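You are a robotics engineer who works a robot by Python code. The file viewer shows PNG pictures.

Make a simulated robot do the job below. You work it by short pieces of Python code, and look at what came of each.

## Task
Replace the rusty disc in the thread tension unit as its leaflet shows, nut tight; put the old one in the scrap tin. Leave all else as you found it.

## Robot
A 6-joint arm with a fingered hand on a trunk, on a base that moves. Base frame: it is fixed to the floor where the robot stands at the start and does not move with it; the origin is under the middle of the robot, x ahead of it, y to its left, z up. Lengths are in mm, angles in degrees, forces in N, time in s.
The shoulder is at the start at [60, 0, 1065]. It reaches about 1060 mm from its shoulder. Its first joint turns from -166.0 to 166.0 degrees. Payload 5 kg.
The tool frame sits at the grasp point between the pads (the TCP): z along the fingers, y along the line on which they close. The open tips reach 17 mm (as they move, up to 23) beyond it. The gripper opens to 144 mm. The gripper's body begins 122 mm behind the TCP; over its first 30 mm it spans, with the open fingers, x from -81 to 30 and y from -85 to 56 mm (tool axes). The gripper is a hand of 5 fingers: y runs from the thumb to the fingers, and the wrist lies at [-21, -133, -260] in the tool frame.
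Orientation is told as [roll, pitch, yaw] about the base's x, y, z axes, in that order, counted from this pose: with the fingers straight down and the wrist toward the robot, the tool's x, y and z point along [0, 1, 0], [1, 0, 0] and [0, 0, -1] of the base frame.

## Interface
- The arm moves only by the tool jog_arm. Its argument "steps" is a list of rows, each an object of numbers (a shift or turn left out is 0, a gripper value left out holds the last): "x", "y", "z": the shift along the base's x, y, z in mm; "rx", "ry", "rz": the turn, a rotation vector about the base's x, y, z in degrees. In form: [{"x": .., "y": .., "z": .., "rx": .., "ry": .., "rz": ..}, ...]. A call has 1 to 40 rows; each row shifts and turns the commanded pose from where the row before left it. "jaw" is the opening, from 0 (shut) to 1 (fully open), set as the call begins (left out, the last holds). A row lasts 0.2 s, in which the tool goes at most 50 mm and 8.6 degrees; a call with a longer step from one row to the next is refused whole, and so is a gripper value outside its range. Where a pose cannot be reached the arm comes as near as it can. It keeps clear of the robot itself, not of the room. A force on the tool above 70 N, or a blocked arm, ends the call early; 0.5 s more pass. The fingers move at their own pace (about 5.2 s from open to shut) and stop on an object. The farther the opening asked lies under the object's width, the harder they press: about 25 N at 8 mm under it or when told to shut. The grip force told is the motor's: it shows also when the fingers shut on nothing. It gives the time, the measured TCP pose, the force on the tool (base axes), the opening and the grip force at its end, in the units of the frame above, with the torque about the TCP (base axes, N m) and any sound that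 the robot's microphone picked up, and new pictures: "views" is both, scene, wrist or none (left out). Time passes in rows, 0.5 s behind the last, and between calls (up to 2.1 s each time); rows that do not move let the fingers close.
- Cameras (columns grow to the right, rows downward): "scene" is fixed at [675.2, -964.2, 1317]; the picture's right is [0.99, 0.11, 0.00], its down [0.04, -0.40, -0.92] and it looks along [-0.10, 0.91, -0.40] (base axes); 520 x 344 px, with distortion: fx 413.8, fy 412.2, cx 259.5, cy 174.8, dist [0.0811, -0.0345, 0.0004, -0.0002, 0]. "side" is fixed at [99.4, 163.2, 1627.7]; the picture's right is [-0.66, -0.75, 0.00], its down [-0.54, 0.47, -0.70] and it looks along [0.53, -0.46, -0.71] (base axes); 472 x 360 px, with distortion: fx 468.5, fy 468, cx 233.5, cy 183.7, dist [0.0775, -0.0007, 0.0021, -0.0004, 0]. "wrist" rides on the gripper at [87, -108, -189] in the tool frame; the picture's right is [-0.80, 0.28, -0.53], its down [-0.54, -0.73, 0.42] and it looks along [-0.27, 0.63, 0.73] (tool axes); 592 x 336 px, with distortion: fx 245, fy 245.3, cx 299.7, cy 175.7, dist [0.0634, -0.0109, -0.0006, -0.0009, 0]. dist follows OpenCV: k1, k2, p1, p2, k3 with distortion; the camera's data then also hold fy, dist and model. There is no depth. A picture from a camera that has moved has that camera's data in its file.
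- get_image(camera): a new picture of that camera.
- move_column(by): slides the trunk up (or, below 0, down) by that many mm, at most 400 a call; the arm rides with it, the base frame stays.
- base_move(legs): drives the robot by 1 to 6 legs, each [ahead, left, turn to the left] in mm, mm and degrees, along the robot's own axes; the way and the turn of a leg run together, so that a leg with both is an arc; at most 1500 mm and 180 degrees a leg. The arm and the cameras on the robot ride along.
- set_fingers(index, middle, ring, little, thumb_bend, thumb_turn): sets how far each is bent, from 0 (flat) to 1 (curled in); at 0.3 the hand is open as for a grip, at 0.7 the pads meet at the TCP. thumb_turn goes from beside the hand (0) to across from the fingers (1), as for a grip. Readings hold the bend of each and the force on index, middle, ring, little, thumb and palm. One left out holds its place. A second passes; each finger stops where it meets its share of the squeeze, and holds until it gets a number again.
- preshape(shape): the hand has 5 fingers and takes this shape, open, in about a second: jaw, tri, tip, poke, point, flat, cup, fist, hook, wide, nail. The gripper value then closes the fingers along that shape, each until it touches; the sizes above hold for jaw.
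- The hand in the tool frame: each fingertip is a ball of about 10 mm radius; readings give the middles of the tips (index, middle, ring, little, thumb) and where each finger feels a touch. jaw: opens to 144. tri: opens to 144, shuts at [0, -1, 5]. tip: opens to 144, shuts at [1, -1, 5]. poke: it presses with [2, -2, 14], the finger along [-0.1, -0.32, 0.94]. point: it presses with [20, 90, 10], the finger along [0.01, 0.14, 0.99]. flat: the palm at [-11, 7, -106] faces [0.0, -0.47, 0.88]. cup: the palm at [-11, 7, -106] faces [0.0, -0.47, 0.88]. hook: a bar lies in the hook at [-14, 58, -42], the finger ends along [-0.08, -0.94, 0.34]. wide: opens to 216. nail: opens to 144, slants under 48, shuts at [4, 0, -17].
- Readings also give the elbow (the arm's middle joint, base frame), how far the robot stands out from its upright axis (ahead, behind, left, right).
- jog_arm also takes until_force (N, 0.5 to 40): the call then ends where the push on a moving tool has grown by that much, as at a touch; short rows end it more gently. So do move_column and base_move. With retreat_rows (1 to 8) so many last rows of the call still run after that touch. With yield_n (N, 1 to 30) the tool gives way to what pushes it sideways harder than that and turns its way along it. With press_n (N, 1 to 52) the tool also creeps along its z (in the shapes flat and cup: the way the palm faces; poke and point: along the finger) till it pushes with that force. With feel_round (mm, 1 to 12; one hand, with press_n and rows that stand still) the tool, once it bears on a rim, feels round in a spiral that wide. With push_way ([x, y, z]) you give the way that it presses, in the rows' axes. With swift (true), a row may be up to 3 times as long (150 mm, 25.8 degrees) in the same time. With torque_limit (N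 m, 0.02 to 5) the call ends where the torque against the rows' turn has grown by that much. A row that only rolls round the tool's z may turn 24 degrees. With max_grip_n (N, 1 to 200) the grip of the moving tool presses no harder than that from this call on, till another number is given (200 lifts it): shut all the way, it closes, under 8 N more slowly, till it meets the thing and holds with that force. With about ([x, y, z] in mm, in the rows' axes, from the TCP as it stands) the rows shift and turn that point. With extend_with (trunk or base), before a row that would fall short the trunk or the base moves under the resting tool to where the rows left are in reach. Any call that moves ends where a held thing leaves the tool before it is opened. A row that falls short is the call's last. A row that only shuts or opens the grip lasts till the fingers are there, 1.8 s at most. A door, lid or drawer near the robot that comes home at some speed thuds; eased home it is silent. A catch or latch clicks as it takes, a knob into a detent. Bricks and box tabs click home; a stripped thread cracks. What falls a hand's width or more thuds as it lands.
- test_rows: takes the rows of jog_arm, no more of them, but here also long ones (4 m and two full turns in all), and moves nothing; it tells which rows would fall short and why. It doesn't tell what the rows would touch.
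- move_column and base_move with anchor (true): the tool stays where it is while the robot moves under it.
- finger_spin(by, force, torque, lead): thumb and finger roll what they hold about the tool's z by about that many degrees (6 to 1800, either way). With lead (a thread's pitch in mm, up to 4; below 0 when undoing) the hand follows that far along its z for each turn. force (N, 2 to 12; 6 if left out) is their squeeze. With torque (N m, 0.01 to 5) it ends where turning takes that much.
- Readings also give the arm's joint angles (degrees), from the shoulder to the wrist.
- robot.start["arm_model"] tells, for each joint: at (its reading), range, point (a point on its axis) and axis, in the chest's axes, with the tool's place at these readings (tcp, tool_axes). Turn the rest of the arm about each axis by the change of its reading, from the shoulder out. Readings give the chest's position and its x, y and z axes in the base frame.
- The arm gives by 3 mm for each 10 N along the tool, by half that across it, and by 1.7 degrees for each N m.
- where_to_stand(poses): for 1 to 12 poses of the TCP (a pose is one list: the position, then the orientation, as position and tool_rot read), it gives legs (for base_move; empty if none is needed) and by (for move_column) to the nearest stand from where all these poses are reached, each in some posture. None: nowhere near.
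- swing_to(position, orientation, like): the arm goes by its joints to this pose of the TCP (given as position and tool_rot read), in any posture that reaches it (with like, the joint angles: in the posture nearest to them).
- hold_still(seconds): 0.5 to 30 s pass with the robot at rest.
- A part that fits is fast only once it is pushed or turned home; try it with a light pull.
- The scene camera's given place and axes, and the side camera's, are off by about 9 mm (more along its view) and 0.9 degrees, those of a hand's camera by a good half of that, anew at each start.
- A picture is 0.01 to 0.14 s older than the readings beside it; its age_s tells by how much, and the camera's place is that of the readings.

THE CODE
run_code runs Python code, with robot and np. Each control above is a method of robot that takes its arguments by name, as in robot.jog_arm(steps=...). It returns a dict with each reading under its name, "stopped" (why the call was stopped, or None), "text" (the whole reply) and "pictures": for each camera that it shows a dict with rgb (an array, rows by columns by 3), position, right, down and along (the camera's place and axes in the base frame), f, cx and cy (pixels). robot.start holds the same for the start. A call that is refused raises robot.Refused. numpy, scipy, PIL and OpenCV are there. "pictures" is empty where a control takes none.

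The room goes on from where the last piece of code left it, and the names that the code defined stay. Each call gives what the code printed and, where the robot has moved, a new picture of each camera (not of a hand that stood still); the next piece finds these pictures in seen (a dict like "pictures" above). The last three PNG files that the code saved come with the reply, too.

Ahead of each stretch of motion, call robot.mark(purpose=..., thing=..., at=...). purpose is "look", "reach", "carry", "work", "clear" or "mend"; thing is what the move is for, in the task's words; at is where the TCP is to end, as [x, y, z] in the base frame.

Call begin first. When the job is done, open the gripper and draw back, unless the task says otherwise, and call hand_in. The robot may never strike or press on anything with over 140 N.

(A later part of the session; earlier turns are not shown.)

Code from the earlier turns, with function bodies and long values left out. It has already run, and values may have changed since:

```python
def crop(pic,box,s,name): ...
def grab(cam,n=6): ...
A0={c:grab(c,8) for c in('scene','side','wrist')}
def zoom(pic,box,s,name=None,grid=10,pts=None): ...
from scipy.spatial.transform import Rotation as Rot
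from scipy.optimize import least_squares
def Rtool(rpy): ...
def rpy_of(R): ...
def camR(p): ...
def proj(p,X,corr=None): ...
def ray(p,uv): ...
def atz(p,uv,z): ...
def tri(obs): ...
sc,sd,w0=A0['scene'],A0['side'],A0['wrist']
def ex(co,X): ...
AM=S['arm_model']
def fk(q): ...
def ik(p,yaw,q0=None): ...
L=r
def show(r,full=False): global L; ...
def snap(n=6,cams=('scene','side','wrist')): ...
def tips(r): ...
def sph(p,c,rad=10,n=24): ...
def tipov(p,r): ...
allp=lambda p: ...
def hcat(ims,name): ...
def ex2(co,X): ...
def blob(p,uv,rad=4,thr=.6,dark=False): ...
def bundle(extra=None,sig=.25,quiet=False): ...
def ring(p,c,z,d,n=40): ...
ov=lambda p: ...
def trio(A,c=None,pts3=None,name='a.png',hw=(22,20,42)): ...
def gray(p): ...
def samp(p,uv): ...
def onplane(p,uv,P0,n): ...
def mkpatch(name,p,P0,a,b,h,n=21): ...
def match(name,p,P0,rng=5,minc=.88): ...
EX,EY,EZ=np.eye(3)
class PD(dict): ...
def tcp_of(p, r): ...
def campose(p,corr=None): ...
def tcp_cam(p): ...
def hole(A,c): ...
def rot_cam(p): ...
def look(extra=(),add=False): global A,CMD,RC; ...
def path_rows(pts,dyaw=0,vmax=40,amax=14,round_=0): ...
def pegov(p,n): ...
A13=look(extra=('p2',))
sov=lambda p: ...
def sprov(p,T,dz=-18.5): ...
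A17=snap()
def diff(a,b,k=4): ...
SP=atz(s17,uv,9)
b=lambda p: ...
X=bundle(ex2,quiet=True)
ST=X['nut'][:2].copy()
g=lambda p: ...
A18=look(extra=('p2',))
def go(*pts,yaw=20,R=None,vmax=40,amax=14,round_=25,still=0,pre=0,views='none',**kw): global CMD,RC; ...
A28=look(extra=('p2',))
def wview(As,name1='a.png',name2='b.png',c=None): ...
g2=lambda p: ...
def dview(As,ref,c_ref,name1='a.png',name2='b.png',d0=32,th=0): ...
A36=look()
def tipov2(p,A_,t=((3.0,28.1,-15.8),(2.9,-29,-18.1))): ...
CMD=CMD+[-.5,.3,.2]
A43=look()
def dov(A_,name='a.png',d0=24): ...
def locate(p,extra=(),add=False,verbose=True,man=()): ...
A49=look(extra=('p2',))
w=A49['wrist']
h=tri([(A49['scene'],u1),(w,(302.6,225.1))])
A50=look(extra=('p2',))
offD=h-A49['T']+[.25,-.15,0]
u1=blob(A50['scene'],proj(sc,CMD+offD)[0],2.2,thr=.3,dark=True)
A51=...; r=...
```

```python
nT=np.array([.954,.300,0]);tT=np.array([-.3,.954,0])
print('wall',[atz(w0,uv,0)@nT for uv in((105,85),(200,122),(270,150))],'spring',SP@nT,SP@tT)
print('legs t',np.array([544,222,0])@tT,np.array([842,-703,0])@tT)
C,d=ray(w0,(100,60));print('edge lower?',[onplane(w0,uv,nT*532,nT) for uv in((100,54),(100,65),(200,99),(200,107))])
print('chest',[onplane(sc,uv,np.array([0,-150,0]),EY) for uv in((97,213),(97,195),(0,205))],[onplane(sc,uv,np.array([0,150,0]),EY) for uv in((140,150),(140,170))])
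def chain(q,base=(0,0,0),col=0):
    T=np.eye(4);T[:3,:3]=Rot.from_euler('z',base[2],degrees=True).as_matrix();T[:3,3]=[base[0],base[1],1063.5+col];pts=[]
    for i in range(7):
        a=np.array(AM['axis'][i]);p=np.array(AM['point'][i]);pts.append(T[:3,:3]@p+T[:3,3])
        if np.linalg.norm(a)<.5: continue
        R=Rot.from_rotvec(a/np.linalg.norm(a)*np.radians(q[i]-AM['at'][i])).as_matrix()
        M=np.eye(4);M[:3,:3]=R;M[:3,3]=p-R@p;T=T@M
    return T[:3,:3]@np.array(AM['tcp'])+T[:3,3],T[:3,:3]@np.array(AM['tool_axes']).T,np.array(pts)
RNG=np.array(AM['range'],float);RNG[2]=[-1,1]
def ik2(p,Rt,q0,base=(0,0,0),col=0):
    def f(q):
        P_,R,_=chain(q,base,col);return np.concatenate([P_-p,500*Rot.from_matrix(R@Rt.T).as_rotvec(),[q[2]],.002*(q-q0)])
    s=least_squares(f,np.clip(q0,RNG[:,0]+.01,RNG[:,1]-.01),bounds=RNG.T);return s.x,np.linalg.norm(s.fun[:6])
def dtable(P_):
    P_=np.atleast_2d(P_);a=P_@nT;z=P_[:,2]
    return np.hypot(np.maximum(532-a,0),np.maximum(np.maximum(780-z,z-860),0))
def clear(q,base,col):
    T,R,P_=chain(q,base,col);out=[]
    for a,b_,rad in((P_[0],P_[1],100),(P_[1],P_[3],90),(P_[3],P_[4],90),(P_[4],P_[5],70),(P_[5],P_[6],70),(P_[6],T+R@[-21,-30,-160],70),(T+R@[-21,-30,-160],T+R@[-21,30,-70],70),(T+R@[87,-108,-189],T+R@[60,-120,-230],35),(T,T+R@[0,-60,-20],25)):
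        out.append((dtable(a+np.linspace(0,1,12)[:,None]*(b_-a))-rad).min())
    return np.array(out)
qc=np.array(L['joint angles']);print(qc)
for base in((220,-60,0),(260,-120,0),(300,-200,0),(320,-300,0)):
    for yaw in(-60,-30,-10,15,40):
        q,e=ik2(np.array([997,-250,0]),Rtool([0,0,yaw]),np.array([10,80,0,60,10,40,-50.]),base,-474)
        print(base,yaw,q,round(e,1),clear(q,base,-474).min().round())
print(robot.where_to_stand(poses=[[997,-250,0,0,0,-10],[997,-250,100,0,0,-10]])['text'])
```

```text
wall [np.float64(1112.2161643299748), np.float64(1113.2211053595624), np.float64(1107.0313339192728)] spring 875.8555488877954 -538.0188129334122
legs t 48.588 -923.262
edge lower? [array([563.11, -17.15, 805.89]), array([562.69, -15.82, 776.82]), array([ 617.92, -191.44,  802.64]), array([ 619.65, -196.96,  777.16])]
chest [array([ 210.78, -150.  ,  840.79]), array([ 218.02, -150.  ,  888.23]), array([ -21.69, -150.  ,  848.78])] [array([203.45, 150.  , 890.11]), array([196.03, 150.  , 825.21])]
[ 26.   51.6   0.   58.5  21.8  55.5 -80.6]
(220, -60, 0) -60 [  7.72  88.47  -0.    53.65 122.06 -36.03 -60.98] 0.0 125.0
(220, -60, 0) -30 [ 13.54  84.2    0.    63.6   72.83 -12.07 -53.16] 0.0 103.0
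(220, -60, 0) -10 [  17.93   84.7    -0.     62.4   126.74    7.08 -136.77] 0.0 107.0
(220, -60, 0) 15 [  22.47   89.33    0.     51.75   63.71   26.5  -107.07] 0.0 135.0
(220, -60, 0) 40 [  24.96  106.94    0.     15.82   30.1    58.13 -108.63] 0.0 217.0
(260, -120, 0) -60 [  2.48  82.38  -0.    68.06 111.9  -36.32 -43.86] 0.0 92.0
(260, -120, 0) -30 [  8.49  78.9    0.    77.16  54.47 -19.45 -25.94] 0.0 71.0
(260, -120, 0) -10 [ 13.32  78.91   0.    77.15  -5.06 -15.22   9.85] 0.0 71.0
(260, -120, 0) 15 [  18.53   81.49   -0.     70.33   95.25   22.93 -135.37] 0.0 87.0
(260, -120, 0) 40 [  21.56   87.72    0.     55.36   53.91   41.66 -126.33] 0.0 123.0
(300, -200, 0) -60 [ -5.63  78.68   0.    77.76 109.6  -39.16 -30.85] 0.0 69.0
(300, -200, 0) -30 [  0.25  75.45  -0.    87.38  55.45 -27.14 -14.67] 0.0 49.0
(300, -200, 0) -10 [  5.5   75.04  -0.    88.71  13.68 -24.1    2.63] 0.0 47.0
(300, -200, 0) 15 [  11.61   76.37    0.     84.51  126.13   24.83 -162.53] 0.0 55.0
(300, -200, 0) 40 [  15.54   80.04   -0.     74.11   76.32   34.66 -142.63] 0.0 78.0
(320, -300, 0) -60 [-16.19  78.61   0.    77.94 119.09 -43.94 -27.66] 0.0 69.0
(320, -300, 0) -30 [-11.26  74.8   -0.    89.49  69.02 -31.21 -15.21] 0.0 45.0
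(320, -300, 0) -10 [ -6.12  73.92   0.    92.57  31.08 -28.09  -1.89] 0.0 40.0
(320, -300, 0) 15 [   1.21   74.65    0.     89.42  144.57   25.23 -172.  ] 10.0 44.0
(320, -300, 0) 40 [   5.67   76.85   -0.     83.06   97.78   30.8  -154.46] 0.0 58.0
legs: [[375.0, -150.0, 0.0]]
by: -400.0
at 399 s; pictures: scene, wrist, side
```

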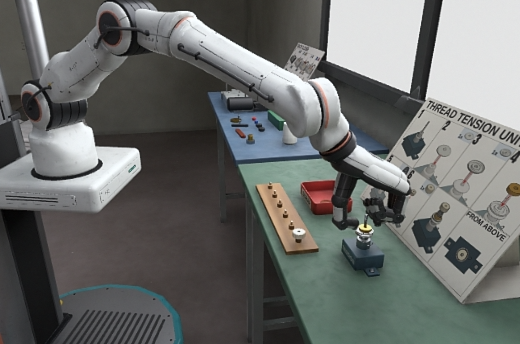

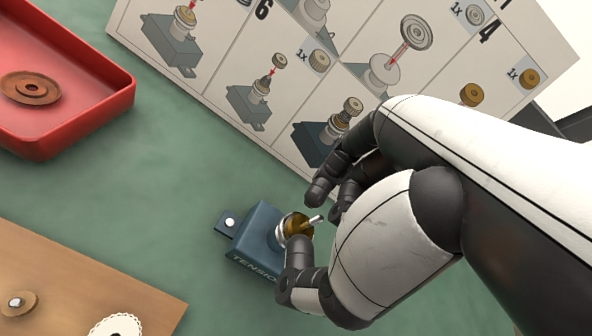

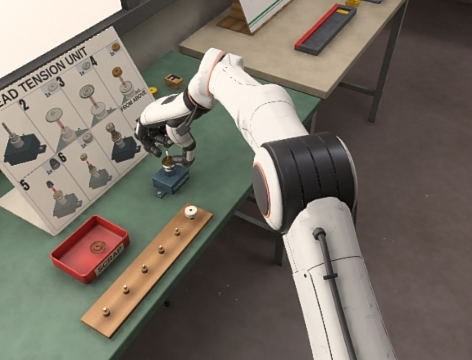

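```python
from scipy.spatial.transform import Slerp
def simpath(q,way,base=(0,0,0),col=0,n=8,pr=True):
    q=np.array(q,float);p,R,_=chain(q,base,col);worst=1e9
    for P_,Rt in way:
        sl=Slerp([0,1],Rot.from_matrix([R,Rt]))
        for u in np.linspace(0,1,n*3+1)[1:]:
            qo=q;q,e=ik2(p+(np.array(P_)-p)*u,sl(u).as_matrix(),q,base,col);c=clear(q,base,col);worst=min(worst,c.min())
            if pr and round(u*n*3)%3==0: print(np.round(p+(np.array(P_)-p)*u),np.round(q),round(e,1),c.min().round(),c.argmin())
        p,R=np.array(P_,float),Rt
    return q,worst
q1,_=simpath(qc,[([813,-241,960],Rtool([0,0,20])),([470,-400,960],Rtool([0,0,10]))],n=3)
print([clear(q1,(0,0,0),c).min().round() for c in range(0,-475,-50)])
q2,_=simpath(q1,[([560,-330,250],Rtool([0,0,15])),([757,-160,130],Rtool([0,0,20]))],col=-474,n=5)
print([clear(q2,(240*u,-90*u,0),-474).min().round() for u in np.linspace(0,1,5)])
q3,_=simpath(q2,[([997,-250,0],Rtool([0,0,20]))],base=(240,-90,0),col=-474,n=4)
```

```text
[ 812. -241.  914.] [ 26.  51.  -0.  57.  19.  58. -79.] 0.0 29.0 8
[ 813. -241.  937.] [ 26.  50.   0.  54.  17.  62. -78.] 0.0 52.0 8
[ 813. -241.  960.] [ 26.  50.   0.  52.  14.  65. -76.] 0.0 75.0 8
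[ 699. -294.  960.] [ 34.  34.   0.  78.  22.  58. -87.] 0.0 75.0 8
[ 584. -347.  960.] [ 45.  24.   0.  93.  26.  58. -98.] 0.0 102.0 8
[ 470. -400.  960.] [  58.   19.    0.  101.   27.   63. -109.] 0.0 175.0 6
[np.float64(175.0), np.float64(144.0), np.float64(120.0), np.float64(108.0), np.float64(107.0), np.float64(107.0), np.float64(114.0), np.float64(133.0), np.float64(160.0), np.float64(188.0)]
[ 488. -386.  439.] [  55.   22.   -0.  103.   32.   57. -111.] 0.0 211.0 5
[ 506. -372.  392.] [  53.   26.    0.  104.   38.   52. -115.] 0.0 229.0 5
[ 524. -358.  344.] [  50.   31.   -0.  104.   44.   47. -119.] 0.0 248.0 3
[ 542. -344.  297.] [  48.   37.   -0.  104.   50.   43. -123.] 0.0 236.0 2
[ 560. -330.  250.] [  46.   43.    0.  102.   57.   40. -128.] 0.0 217.0 2
[ 599. -296.  226.] [  40.   47.    0.   99.   62.   37. -128.] 0.0 184.0 2
[ 639. -262.  202.] [  35.   51.   -0.   95.   65.   34. -126.] 0.0 154.0 2
[ 678. -228.  178.] [  30.   56.    0.   90.   68.   32. -124.] 0.0 131.0 2
[ 718. -194.  154.] [  26.   61.    0.   84.   68.   30. -120.] 0.0 118.0 2
[ 757. -160.  130.] [  21.   67.    0.   76.   65.   29. -113.] 0.0 117.0 2
[np.float64(117.0), np.float64(82.0), np.float64(48.0), np.float64(15.0), np.float64(-2.0)]
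[ 997. -250.   98.] [  21.   71.   -0.   72.   68.   28. -116.] 0.0 24.0 1
[ 997. -250.   65.] [  21.   76.   -0.   69.   70.   28. -118.] 0.0 52.0 1
[ 997. -250.   33.] [  21.   81.   -0.   64.   71.   28. -119.] 0.0 82.0 1
[ 997. -250.    0.] [  21.   86.    0.   59.   71.   28. -119.] 0.0 115.0 1
at 399 s; pictures: none, as the robot has not moved
```

```python
robot.mark(purpose='mend',thing='spring',at=[997,-250,10])
r=go([CMD[0],CMD[1],965],[470,-400,960],yaw=10,round_=25,amax=10,vmax=45)
B0=snap()
print(L['joint angles'],L['trunk travel left (down, up)'])
r=robot.move_column(by=-400);show(r)
if r['stopped'] is None:
    r=robot.move_column(by=max(-74,r['trunk travel left (down, up)'][0]));show(r,True)
B1=snap()
w=B1['wrist'];zoom(b(w),(0,0,592,336),2.5,'a.png',grid=50,pts=sph(w,SP,25))
```

```text
t 402.9 stop None pos [468.4, -400.7, 960.7] [0.2, -0.2, 10.7] F [0.6, 0.6, 0.3] T [-0.02, 0.0, 0.01] w 30.1 ff 0.1 [0.0, 0.0, 0.1, 0.1, 0.0, 0.0] tips [3.2, 26.3, -15.6] [3.0, -25.8, -18.3]
   joints allow a turn about the tool's z of [40.0, -60.0]
[57.8, 18.7, 0.0, 100.4, 26.3, 63.8, -109.8] [-474.0, 116.0]
t 408.1 stop None pos [468.5, -401.5, 562.4] [0.1, 0.0, 10.0] F [1.0, 0.0, 0.0] T [0.01, 0.01, 0.03] w 30.1 ff 0.1 [0.0, 0.1, 0.0, 0.0, 0.0, 0.0] tips [3.2, 26.3, -15.6] [3.0, -25.8, -18.3]
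clock: 409.6
position: [469.1, -401.5, 488.6]
tool_rot: [0.1, 0.0, 10.0]
contact_force: [0.4, -0.2, 0.2]
torque: [0.05, 0.01, -0.01]
gripper_width: 30.1
finger_force: 0.1
shape: nail
bend: [0.71, 0.93, 0.95, 0.96, 0.48, 1.0]
finger forces: [0.0, 0.1, 0.1, 0.1, 0.0, 0.1]
fingertips: [[3.2, 26.3, -15.6], [-13.0, -6.2, -67.1], [-36.0, -9.9, -78.2], [-51.0, -11.6, -87.8], [3.0, -25.8, -18.3]]
joint angles: [57.7, 18.5, 0.0, 100.5, 26.4, 63.5, -109.2]
elbow: [138.5, -125.2, 914.3]
trunk travel left (down, up): [0.0, 590.0]
robot x, y, heading: [0.4, 2.5, -0.2]
stands out: [552.0, 319.0, 319.0, 503.0]
chest position: [0.3, 0.4, 591.2]
chest axes: [[1.0, 0.0, -0.0005], [0.0, 1.0, 0.0008], [0.0005, -0.0008, 1.0]]
at 410 s; pictures: scene, wrist, side, a.png
```

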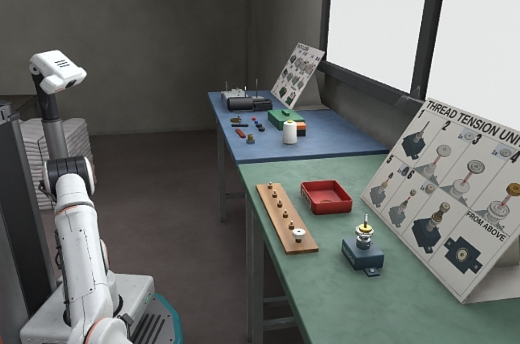

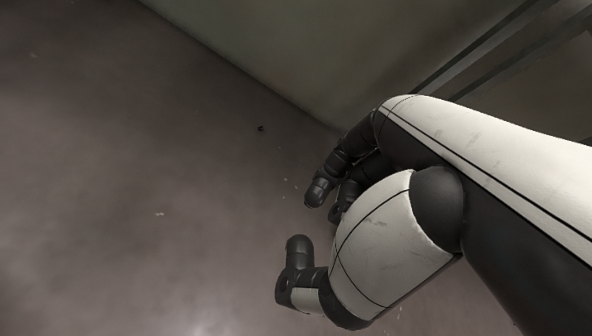

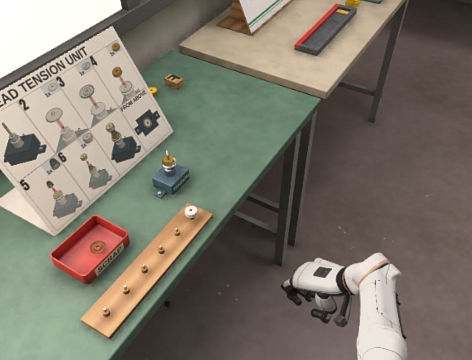

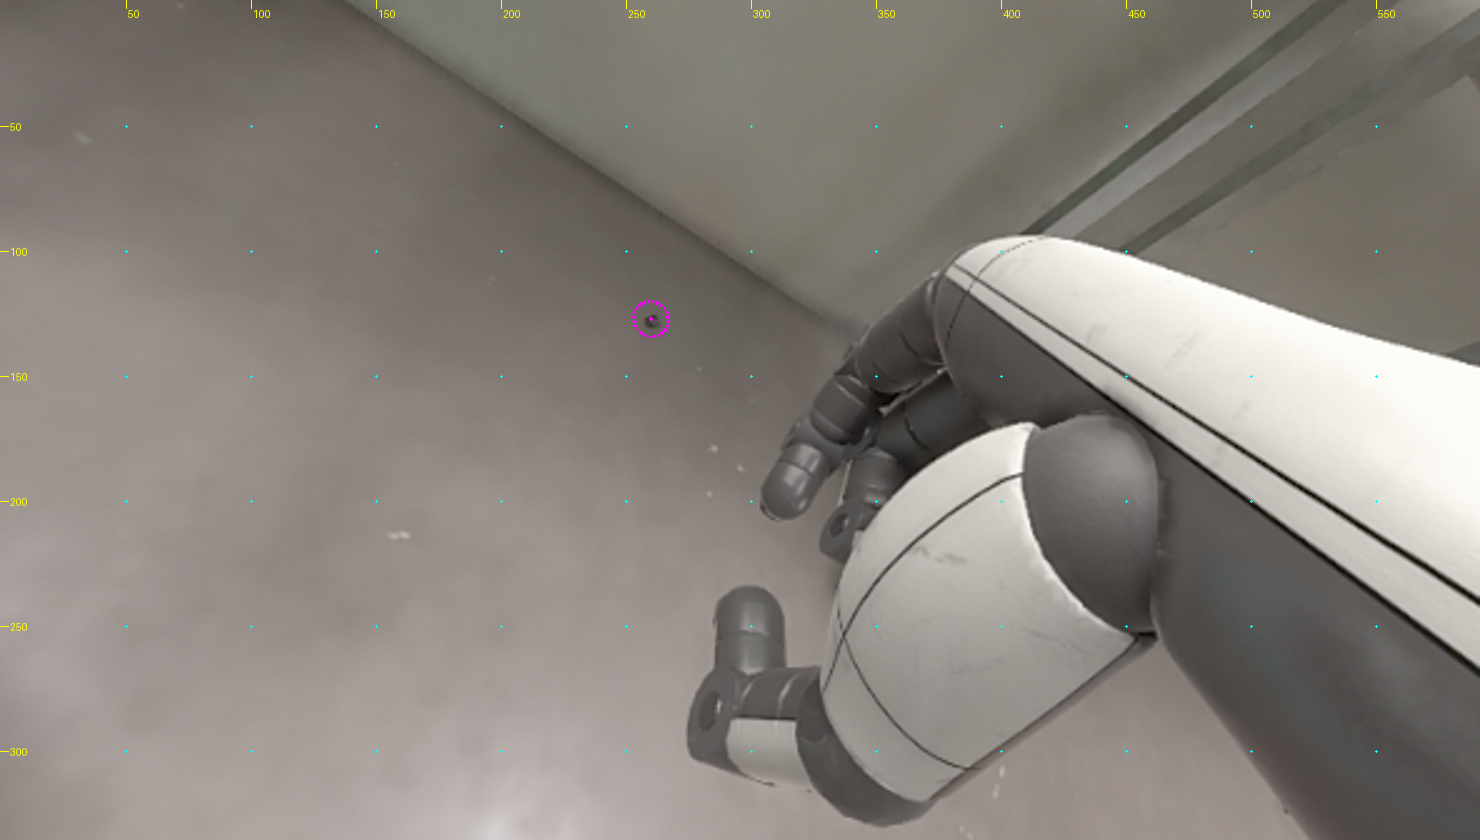

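```python
CMD=np.array(L['position']);RC=Rtool(L['tool_rot'])
t_=robot.test_rows(steps=[dict(x=560-CMD[0],y=-330-CMD[1],z=250-CMD[2],rz=5),dict(x=197,y=170,z=-185,rz=5)]);print(t_['text'])
if 'every row is in reach' in t_['text']:
    r=go([560,-330,250],[757,-160,65],yaw=20,round_=120,amax=10,vmax=40);print(r['joint angles'],r['elbow'],r['trunk travel left (down, up)'])
    B2=snap(16)
    w=B2['wrist'];u,v=proj(w,SP)[0].astype(int)
    def enh(p,box,s,pts=None,lo=1,hi=99.5,grid=10):
        a=p['f64'];c=a[box[1]:box[3],box[0]:box[2]];l,h_=np.percentile(c,[lo,hi]);return zoom(np.clip((a-l)/(h_-l)*255,0,255).astype(np.uint8),box,s,pts=pts,grid=grid)
    hcat([enh(w,(u-20,v-20,u+20,v+20),20),enh(B2['side'],(156,293,177,314),30)],'a.png')
```

```text
every row is in reach
fingertips at the last pose, as now bent (base frame): [[782.0, -148.0, 80.0], [757.0, -174.0, 131.0], [761.0, -197.0, 143.0], [765.0, -212.0, 152.0], [733.0, -166.0, 82.0]]
t 414.5 stop None pos [757.7, -160.5, 64.3] [-0.2, -0.2, 20.2] F [-0.1, -0.2, 0.2] T [0.01, 0.01, 0.02] w 30.1 ff 0.0 [0.0, 0.0, 0.0, 0.1, 0.0, 0.0] tips [3.2, 26.3, -15.6] [3.0, -25.8, -18.3]
   joints allow a turn about the tool's z of [10.0, -40.0]
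[21.2, 76.2, 0.0, 68.5, 70.3, 27.9, -118.5] [390.3, -130.1, 638.9] [0.0, 590.0]
at 414 s; pictures: scene, wrist, side, a.png
```

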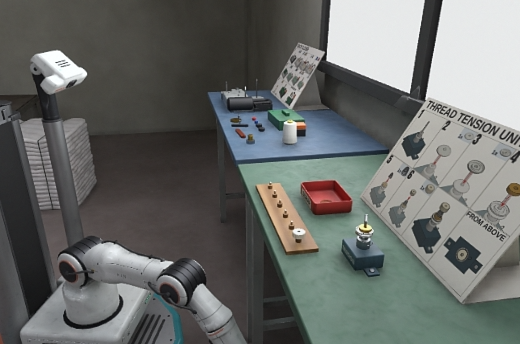

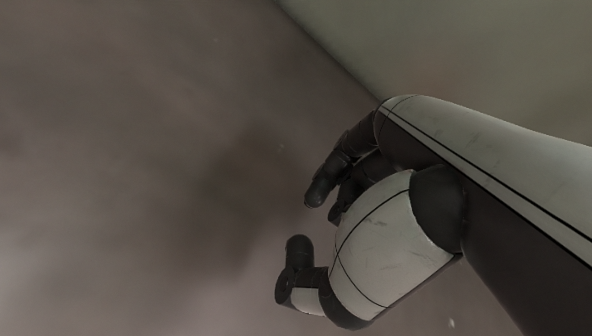

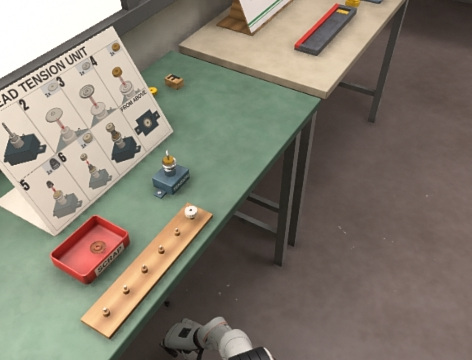

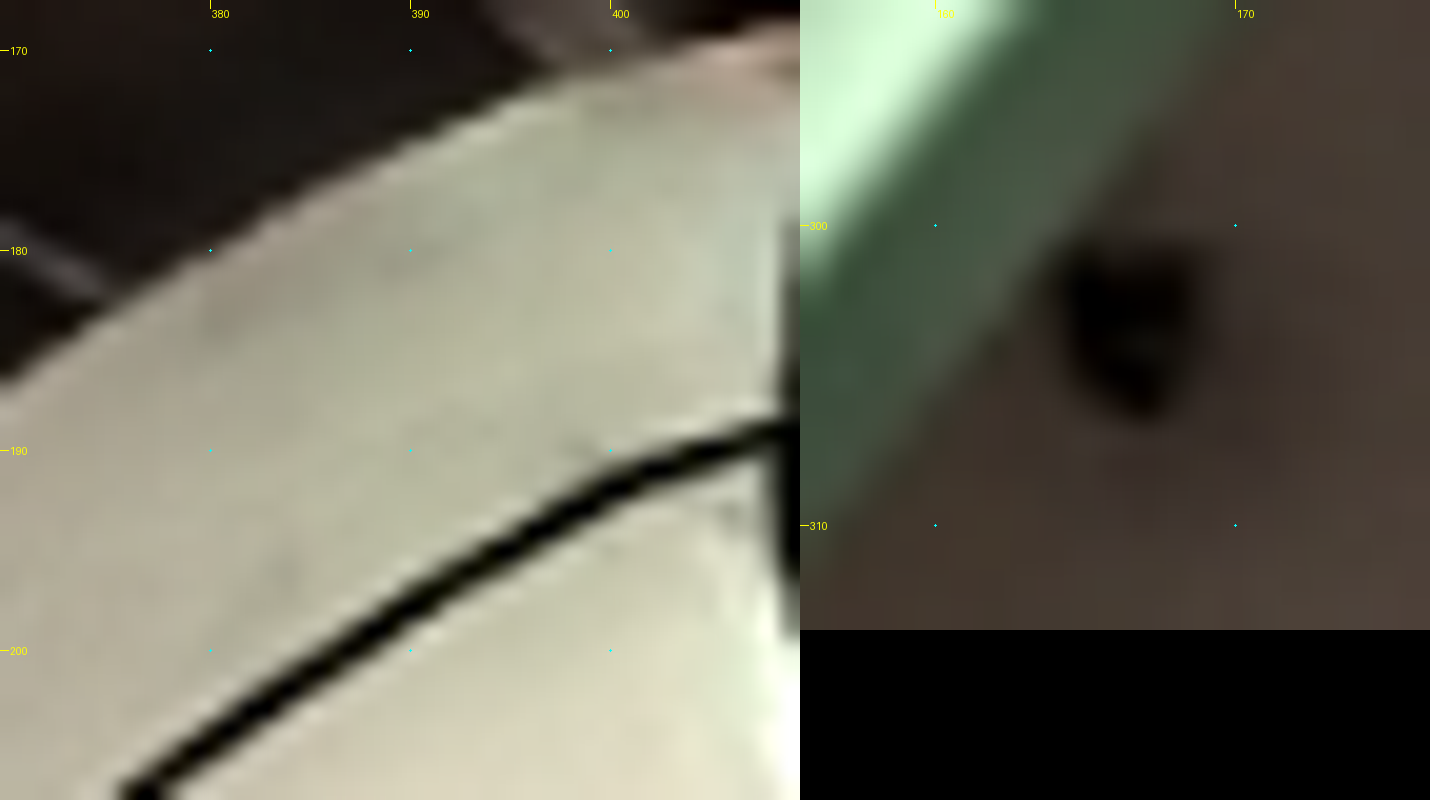

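```python
r=robot.base_move(legs=[[238,-92,0]]);show(r);print(r['robot x, y, heading'],r['elbow'],r['joint angles'])
B3=snap(20)
w=B3['wrist'];u,v=proj(w,SP)[0].astype(int)
enh(w,(u-25,v-25,u+25,v+25),18).save('a.png')
```

```text
t 416.6 stop None pos [996.2, -253.5, 63.0] [-0.2, -0.2, 20.2] F [0.4, -0.5, -0.1] T [-0.02, 0.02, 0.0] w 30.1 ff 0.1 [0.1, 0.0, 0.0, 0.0, 0.1, 0.1] tips [3.2, 26.3, -15.6] [3.0, -25.8, -18.3]
[242.0, -92.5, -0.3] [626.0, -219.8, 633.9] [21.3, 76.3, 0.0, 68.5, 70.4, 27.9, -118.6]
at 417 s; pictures: scene, wrist, side, a.png
```

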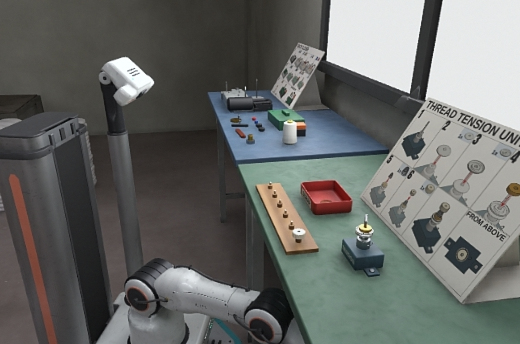

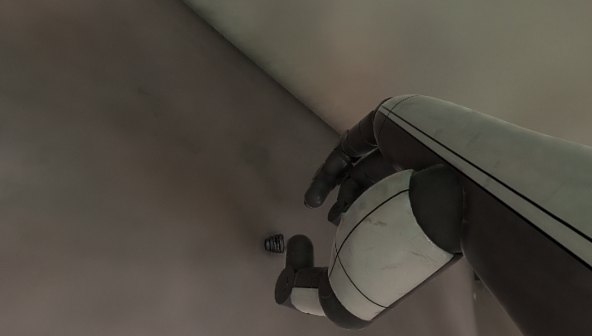

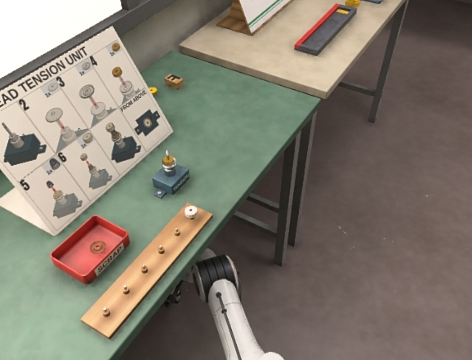

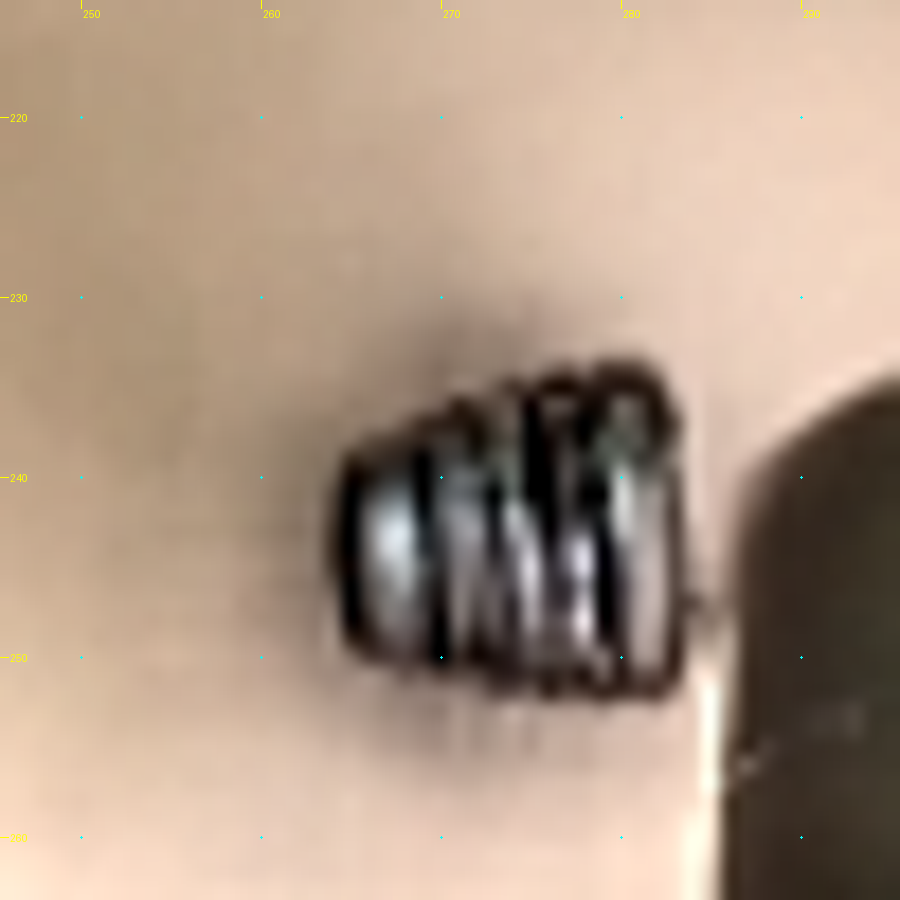

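```python
from scipy.spatial import ConvexHull
PROF=np.array([(0,18.5),(1,20),(4.5,19.6),(8,18.2),(11.5,16.3),(15,14),(17.5,12.4),(18.5,10.5)])
def axis(az,el): return np.array([np.cos(np.radians(el))*np.cos(np.radians(az)),np.cos(np.radians(el))*np.sin(np.radians(az)),np.sin(np.radians(el))])
def sprpts(c,a,n=32,prof=None):
    u=np.cross(a,[.3,.2,1.1]);u/=np.linalg.norm(u);v=np.cross(a,u);t=np.linspace(0,2*np.pi,n,endpoint=False)
    return np.vstack([c+a*(s-9)+d/2*(np.outer(np.cos(t),u)+np.outer(np.sin(t),v)) for s,d in (PROF if prof is None else prof)])
def sildist(p,c,a,pts):
    H=ConvexHull(proj(p,sprpts(c,a))).equations;return (np.array(pts)@H[:,:2].T+H[:,2]).max(1)
sil=[(264.4,238.8),(267.5,237.2),(271,235.5),(276,233.8),(280,233.3),(282.3,234.5),(283.4,238),(283.8,244),(283.7,249),(282.8,252),(279,252.5),(275.5,252.4),(272,251.5),(269,250.6),(265.3,249.8),(264,246.5),(263.7,243)]
w=B3['wrist']
for el0 in(0,-10,-20,-30,-40):
    s=least_squares(lambda x:np.r_[sildist(w,x[:3],axis(x[3],el0),sil),(x[2]-9)/.5],[997,-250,9,128]);print(el0,s.x,s.cost)
s=least_squares(lambda x:np.r_[sildist(w,x[:3],axis(x[3],x[4]),sil),(x[2]-9)/.5],[997,-250,9,128,-15]);print(s.x,s.cost)
SX=s.x
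print('view dir',ray(w,(274,243))[1], 'tri',tri([(w,(274.3,243.4)),(B1['wrist'],blob(B1['wrist'],proj(B1['wrist'],SP)[0],4,thr=.3,dark=True))]))
hcat([enh(w,(256,226,292,262),22,pts=proj(w,sprpts(SX[:3],axis(*SX[3:])))),enh(B2['side'],(156,293,177,314),30,pts=proj(sd,sprpts(SP,axis(*SX[3:]),12)))],'a.png')
```

```text
0 [ 995.55 -254.62    8.96  140.6 ] 1.8840508199388988
-10 [ 995.68 -254.75    8.98  138.85] 0.647615204958028
-20 [ 995.85 -254.93    9.02  137.81] 0.44576103477971685
-30 [ 996.21 -255.19    9.06  133.81] 2.6682986706809086
-40 [ 995.97 -254.99    9.01  132.1 ] 0.2372143428178911
[ 995.93 -254.97    9.01  131.8   -41.27] 0.21424915147002893
view dir [ 0.47 -0.17 -0.87] tri [ 994.72 -253.92    9.16]
at 417 s; pictures: a.png
```

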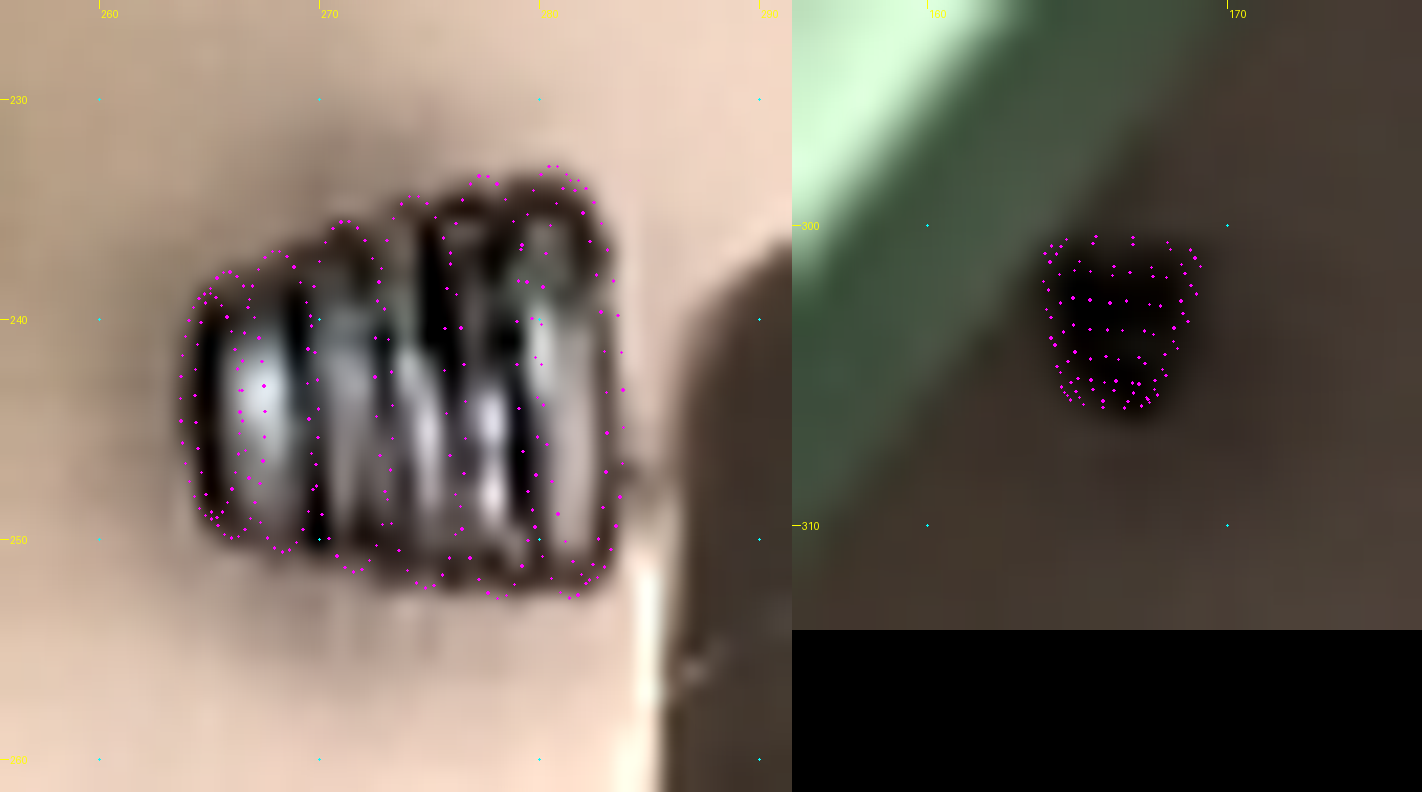

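```python
def Rtilt(yaw,a):
    R=Rtool([0,0,yaw]);return R@Rot.from_euler('y',-a,degrees=True).as_matrix()   # a>0: +x side goes down
print(Rtilt(48,40))
SA=axis(138.3,-15);SC=np.array([995.8,-254.8,8.6]);RING=SC+SA*(2.5-9);print(RING)
RP=Rtilt(48.3,40);GRIP=np.array([2.5,-1.3,-7.6]);TP=RING-RP@GRIP;print(TP)
qn=np.array(L['joint angles']);bs=(239,-92,0)
q4,_=simpath(qn,[(TP+[0,0,30],RP),(TP,RP)],bs,-474,n=5)
q5,_=simpath(q4,[(TP+[0,0,55],RP)],bs,-474,n=1)
for yaw in(-60,-45,-30,-10):
    print('yaw',yaw)
    q6,_=simpath(q5,[([560,-330,250],Rtilt(25,20)),([470,-400,490],Rtilt(0,0))],(0,0,0),-474,n=2,pr=yaw==-60)
    q7,_=simpath(q6,[([700,-300,1010],Rtilt(yaw,-65)),([810,-240,960],Rtilt(yaw,-65)),([810,-240,905],Rtilt(yaw,-65))],(0,0,0),0,n=2)
```

```text
[[-0.57  0.67  0.48]
 [ 0.51  0.74 -0.43]
 [-0.64  0.   -0.77]]
[1000.49 -258.98   10.28]
[1006.43 -262.53    6.07]
[ 999. -254.   58.] [  20.   75.    0.   72.   87.   25. -142.] 0.0 49.0 1
[1001. -256.   52.] [  20.   75.   -0.   76.  105.   26. -169.] 0.0 48.0 1
[1003. -258.   47.] [  19.   78.    0.   71.  101.   25. -172.] 33.9 64.0 1
[1005. -260.   41.] [  19.   82.   -0.   63.   94.   25. -172.] 71.2 88.0 1
[1006. -263.   36.] [  19.   88.   -0.   53.   87.   25. -172.] 106.2 124.0 1
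[1006. -263.   30.] [  19.   89.   -0.   52.   87.   25. -172.] 105.8 132.0 1
[1006. -263.   24.] [  19.   91.    0.   50.   87.   25. -172.] 105.4 140.0 1
[1006. -263.   18.] [  19.   92.    0.   48.   87.   25. -172.] 104.8 148.0 1
[1006. -263.   12.] [  19.   94.    0.   46.   87.   25. -172.] 104.0 157.0 1
[1006. -263.    6.] [  19.   96.   -0.   44.   87.   25. -172.] 103.1 165.0 1
[1006. -263.   61.] [  19.   82.   -0.   60.   87.   24. -172.] 106.5 90.0 1
yaw -60
[ 698. -261.  157.] [  29.   58.    0.   90.   90.   27. -172.] 26.6 132.0 2
[ 560. -330.  250.] [  43.   38.    0.  113.   89.   32. -172.] 4.0 215.0 2
[ 515. -365.  370.] [  50.   24.    0.  113.   54.   38. -128.] 0.0 239.0 5
[ 470. -400.  490.] [ 57.  15.  -0. 105.  29.  55. -98.] 0.0 201.0 6
[ 585. -350.  987.] [ 53.  19.   0. 107.  62.  51. -82.] 0.0 125.0 8
[ 700. -300. 1010.] [ 40.  22.   0. 116. 116.  43. -82.] 0.0 92.0 6
[ 755. -270.  985.] [ 34.  28.  -0. 111. 128.  40. -88.] 0.0 66.0 6
[ 810. -240.  960.] [ 28.  34.   0. 104. 138.  38. -93.] 0.0 41.0 6
[ 810. -240.  932.] [ 28.  38.  -0. 104. 139.  40. -96.] 0.0 13.0 6
[ 810. -240.  905.] [ 28.  41.  -0. 103. 140.  43. -99.] 0.0 -14.0 6
yaw -45
[ 585. -350.  987.] [ 54.  24.  -0. 100.  51.  60. -81.] 0.0 125.0 8
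[ 700. -300. 1010.] [ 46.  29.   0. 104.  88.  56. -72.] 0.0 91.0 6
[ 755. -270.  985.] [ 39.  34.   0. 100.  95.  52. -73.] 0.0 66.0 6
[ 810. -240.  960.] [ 34.  40.  -0.  94. 102.  47. -74.] 0.0 41.0 6
[ 810. -240.  932.] [ 34.  43.   0.  94. 105.  48. -78.] 0.0 13.0 6
[ 810. -240.  905.] [ 34.  46.   0.  93. 107.  50. -82.] 0.0 -14.0 6
yaw -30
[ 585. -350.  987.] [ 54.  28.   0.  92.  42.  69. -81.] 0.0 125.0 8
[ 700. -300. 1010.] [ 48.  38.   0.  89.  66.  72. -68.] 0.0 91.0 6
[ 755. -270.  985.] [ 42.  43.   0.  85.  72.  66. -67.] 0.0 66.0 6
[ 810. -240.  960.] [ 37.  49.  -0.  79.  76.  61. -65.] 0.0 41.0 6
[ 810. -240.  932.] [ 37.  51.  -0.  78.  78.  62. -68.] 0.0 13.0 6
[ 810. -240.  905.] [ 37.  54.   0.  78.  80.  62. -70.] 0.0 -14.0 6
yaw -10
[ 585. -350.  987.] [ 53.  35.   0.  81.  30.  81. -83.] 0.0 120.0 6
[ 700. -300. 1010.] [ 48.  54.  -0.  61.  44.  96. -68.] 0.0 91.0 6
[ 755. -270.  985.] [ 43.  60.   0.  55.  47.  91. -64.] 0.0 66.0 6
[ 810. -240.  960.] [ 39.  67.   0.  45.  50.  87. -58.] 0.0 41.0 6
[ 810. -240.  932.] [ 39.  69.   0.  44.  51.  86. -60.] 0.0 13.0 6
[ 810. -240.  905.] [ 39.  72.  -0.  43.  51.  85. -62.] 0.0 -14.0 6
at 417 s; pictures: none, as the robot has not moved
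```

```python
for a in(25,32,40):
    Rp=Rtilt(48.3,a);Tp=RING-Rp@GRIP
    for q0 in([19,80,0,70,120,30,-170],[19,80,0,70,-50,-30,-20],[19,80,0,70,130,30,150]):
        q,e=ik2(Tp,Rp,np.array(q0,float),bs,-474);print(a,np.round(q),round(e,1),clear(q,bs,-474).min().round())
for bx in(200,260,320,380):
    for by in(-100,-200,-300,-400,-500):
        q,e=ik2(TP,RP,np.array([10,80,0,70,120,30,-160.]),(bx,by,0),-474)
        if e<3: print(bx,by,np.round(q),round(e,1),clear(q,(bx,by,0),-474).min().round())
rv=np.degrees(Rot.from_matrix(RP@Rtool(L['tool_rot']).T).as_rotvec());d=TP+[0,0,30]-L['position']
print(robot.test_rows(steps=[dict(x=d[0],y=d[1],z=d[2],rx=rv[0],ry=rv[1],rz=rv[2]),dict(z=-30)])['text'])
```

```text
25 [  21.   85.   -0.   62.   87.   31. -172.] 18.5 111.0
25 [ 21.  84.   0.  67. -68. -32.  13.] 0.0 100.0
25 [ 21.  83.   0.  70. 101.  32. 172.] 8.8 96.0
32 [  20.   89.    0.   56.   87.   28. -172.] 59.3 130.0
32 [ 20.  83.  -0.  72. -46. -34. -10.] 0.0 96.0
32 [ 20.  83.   0.  72. 116.  34. 153.] 0.0 96.0
40 [  19.   96.    0.   44.   87.   25. -172.] 103.1 165.0
40 [ 19.  83.  -0.  76. -27. -41. -28.] 0.0 99.0
40 [ 19.  83.   0.  76. 132.  41. 131.] 0.0 99.0
200 -400 [-14.  86.   0.  69.  19. -32. -52.] 0.0 120.0
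200 -500 [-24.  89.   0.  60.  39. -28. -67.] 0.0 150.0
260 -400 [-16.  81.   0.  83.  22. -43. -47.] 0.0 86.0
260 -500 [-26.  84.  -0.  75.  37. -38. -57.] 0.0 104.0
320 -500 [-29.  80.  -0.  86.  39. -47. -50.] 0.0 80.0
380 -500 [-33.  78.  -0.  96.  42. -55. -43.] 0.0 67.0
would fall short: row 1, 2 (row 1: joint 6 at its end (1 is at the shoulder); short by 15.0 mm and 26.0 degrees; another posture of the arm reaches the last pose; with extend_with the robot looks for a place from which the rows are in reach)
fingertips at the last pose, as now bent (base frame): [[1014.0, -233.0, 17.0], [977.0, -243.0, 66.0], [982.0, -253.0, 90.0], [985.0, -258.0, 107.0], [978.0, -271.0, 18.0]]
at 417 s; pictures: scene, wrist, side
```

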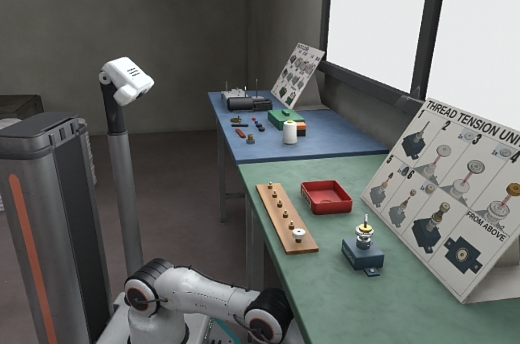

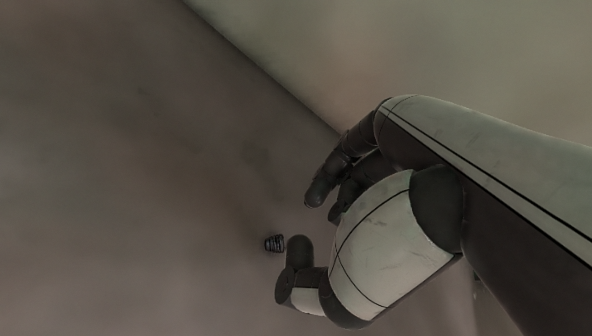

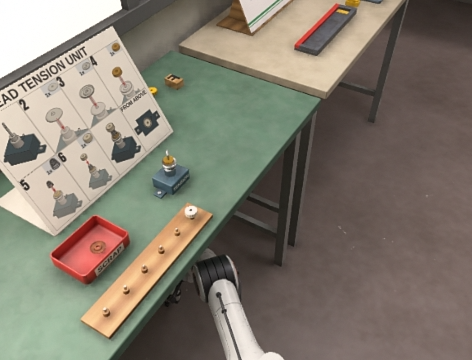

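```python
HP=np.array([[3,26,-7],[3,-26,-7],[15,-55,-6],[-9,-55,-6],[3,50,-8],[-13,45,-22],[-35,40,-32],[-60,30,-42],[-82,20,-70],[105,-108,-170],[34,80,-100]])
qh,e=ik2(TP+[0,0,60],RP,np.array([19,80,0,70,-27,-41,-28.]),bs,-474);print(qh,e)
for u in np.linspace(0,1,11):
    q=qn+(qh-qn)*u;T,R,_=chain(q,bs,-474);H=T+HP@R.T;print(np.round(T),np.round(rpy_of(R)),H[:,2].min().round(),clear(q,bs,-474).min().round())
print('back')
q6,_=simpath(qh,[([560,-330,250],Rtilt(20,40)),([470,-400,490],Rtilt(0,40))],(0,0,0),-474,n=3)
q6b,_=simpath(qh,[([560,-330,250],Rtilt(5,10)),([470,-400,490],Rtilt(-20,-10))],(0,0,0),-474,n=5)
```

```text
[ 18.58  74.18   0.    84.94 -28.09 -40.07 -27.71] 1.760198473782799e-05
[ 997. -252.   63.] [-0. -0. 20.] 69.0 54.0
[ 967. -276.   43.] [-5.  7. 20.] 45.0 53.0
[ 946. -303.   31.] [-10.  12.  20.] 28.0 52.0
[ 935. -329.   26.] [-17.  15.  20.] 20.0 51.0
[ 934. -351.   27.] [-23.  16.  20.] 19.0 49.0
[ 941. -365.   32.] [-29.  16.  21.] 24.0 48.0
[ 955. -369.   40.] [-34.  14.  24.] 33.0 47.0
[ 973. -361.   48.] [-37.  11.  28.] 43.0 45.0
[ 989. -340.   56.] [-40.   8.  34.] 53.0 44.0
[1002. -306.   62.] [-40.   4.  41.] 61.0 43.0
[1006. -263.   66.] [-40.  -0.  48.] 61.0 41.0
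back
[ 698. -224.  127.] [ 23.  61.  -0. 103. -17. -44. -33.] 0.0 137.0 2
[ 629. -277.  189.] [ 29.  50.   0. 116. -11. -45. -36.] 0.0 158.0 2
[ 560. -330.  250.] [ 36.  38.   0. 126. -10. -43. -36.] 0.0 197.0 2
[ 530. -353.  330.] [ 38.  24.  -0. 131. -10. -32. -36.] 0.0 232.0 2
[ 500. -377.  410.] [ 40.  11.   0. 133. -13. -19. -37.] 0.0 226.0 5
[ 470. -400.  490.] [ 42.  -0.  -0. 131. -20.  -4. -34.] 0.0 187.0 5
[ 726. -202.  103.] [ 22.  66.  -0.  94. -28. -39. -21.] 0.0 136.0 2
[ 684. -234.  140.] [ 26.  58.   0. 102. -31. -36. -13.] 0.0 141.0 2
[ 643. -266.  176.] [ 31.  50.   0. 107. -39. -31.  -1.] 0.0 152.0 2
[ 601. -298.  213.] [ 36.  44.  -0. 111. -53. -26.  16.] 0.0 174.0 2
[ 560. -330.  250.] [ 41.  38.  -0. 113. -74. -23.  42.] 0.0 205.0 2
[ 542. -344.  298.] [ 44.  31.  -0. 114. -90. -25.  63.] 0.0 232.0 2
[ 524. -358.  346.] [  48.   26.    0.  114. -103.  -29.   83.] 0.0 245.0 3
[ 506. -372.  394.] [  51.   21.    0.  113. -112.  -35.  100.] 0.0 234.0 5
[ 488. -386.  442.] [  55.   17.   -0.  111. -118.  -41.  115.] 0.0 223.0 5
[ 470. -400.  490.] [  58.   14.    0.  108. -121.  -49.  128.] 0.0 220.0 6
at 417 s; pictures: none, as the robot has not moved
```

```python
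try:
    r=robot.swing_to(position=[float(v) for v in TP+[0,0,60]],orientation=[float(v) for v in rpy_of(RP)],like=[float(v) for v in qh]);show(r);print(r['joint angles'],r['elbow'])
    B4=snap(20);w=B4['wrist'];u,v=proj(w,SC)[0].astype(int);print(u,v)
    hcat([enh(w,(u-30,v-30,u+30,v+30),14),enh(w,(u-30,v-30,u+30,v+30),14,pts=proj(w,sprpts(SC,SA)))],'a.png')
except robot.Refused as e_: print(e_)
```

```text
t 420.2 stop None pos [1006.2, -263.0, 66.0] [-40.1, 0.0, 48.2] F [-0.7, -0.8, -0.7] T [-0.02, 0.03, -0.02] w 30.1 ff 0.1 [0.0, 0.0, 0.0, 0.1, 0.0, 0.1] tips [3.2, 26.3, -15.6] [3.0, -25.8, -18.3]
[18.4, 74.3, 0.0, 84.8, -27.8, -40.0, -28.0] [631.6, -203.8, 650.7]
241 216
at 420 s; pictures: scene, wrist, side, a.png
```

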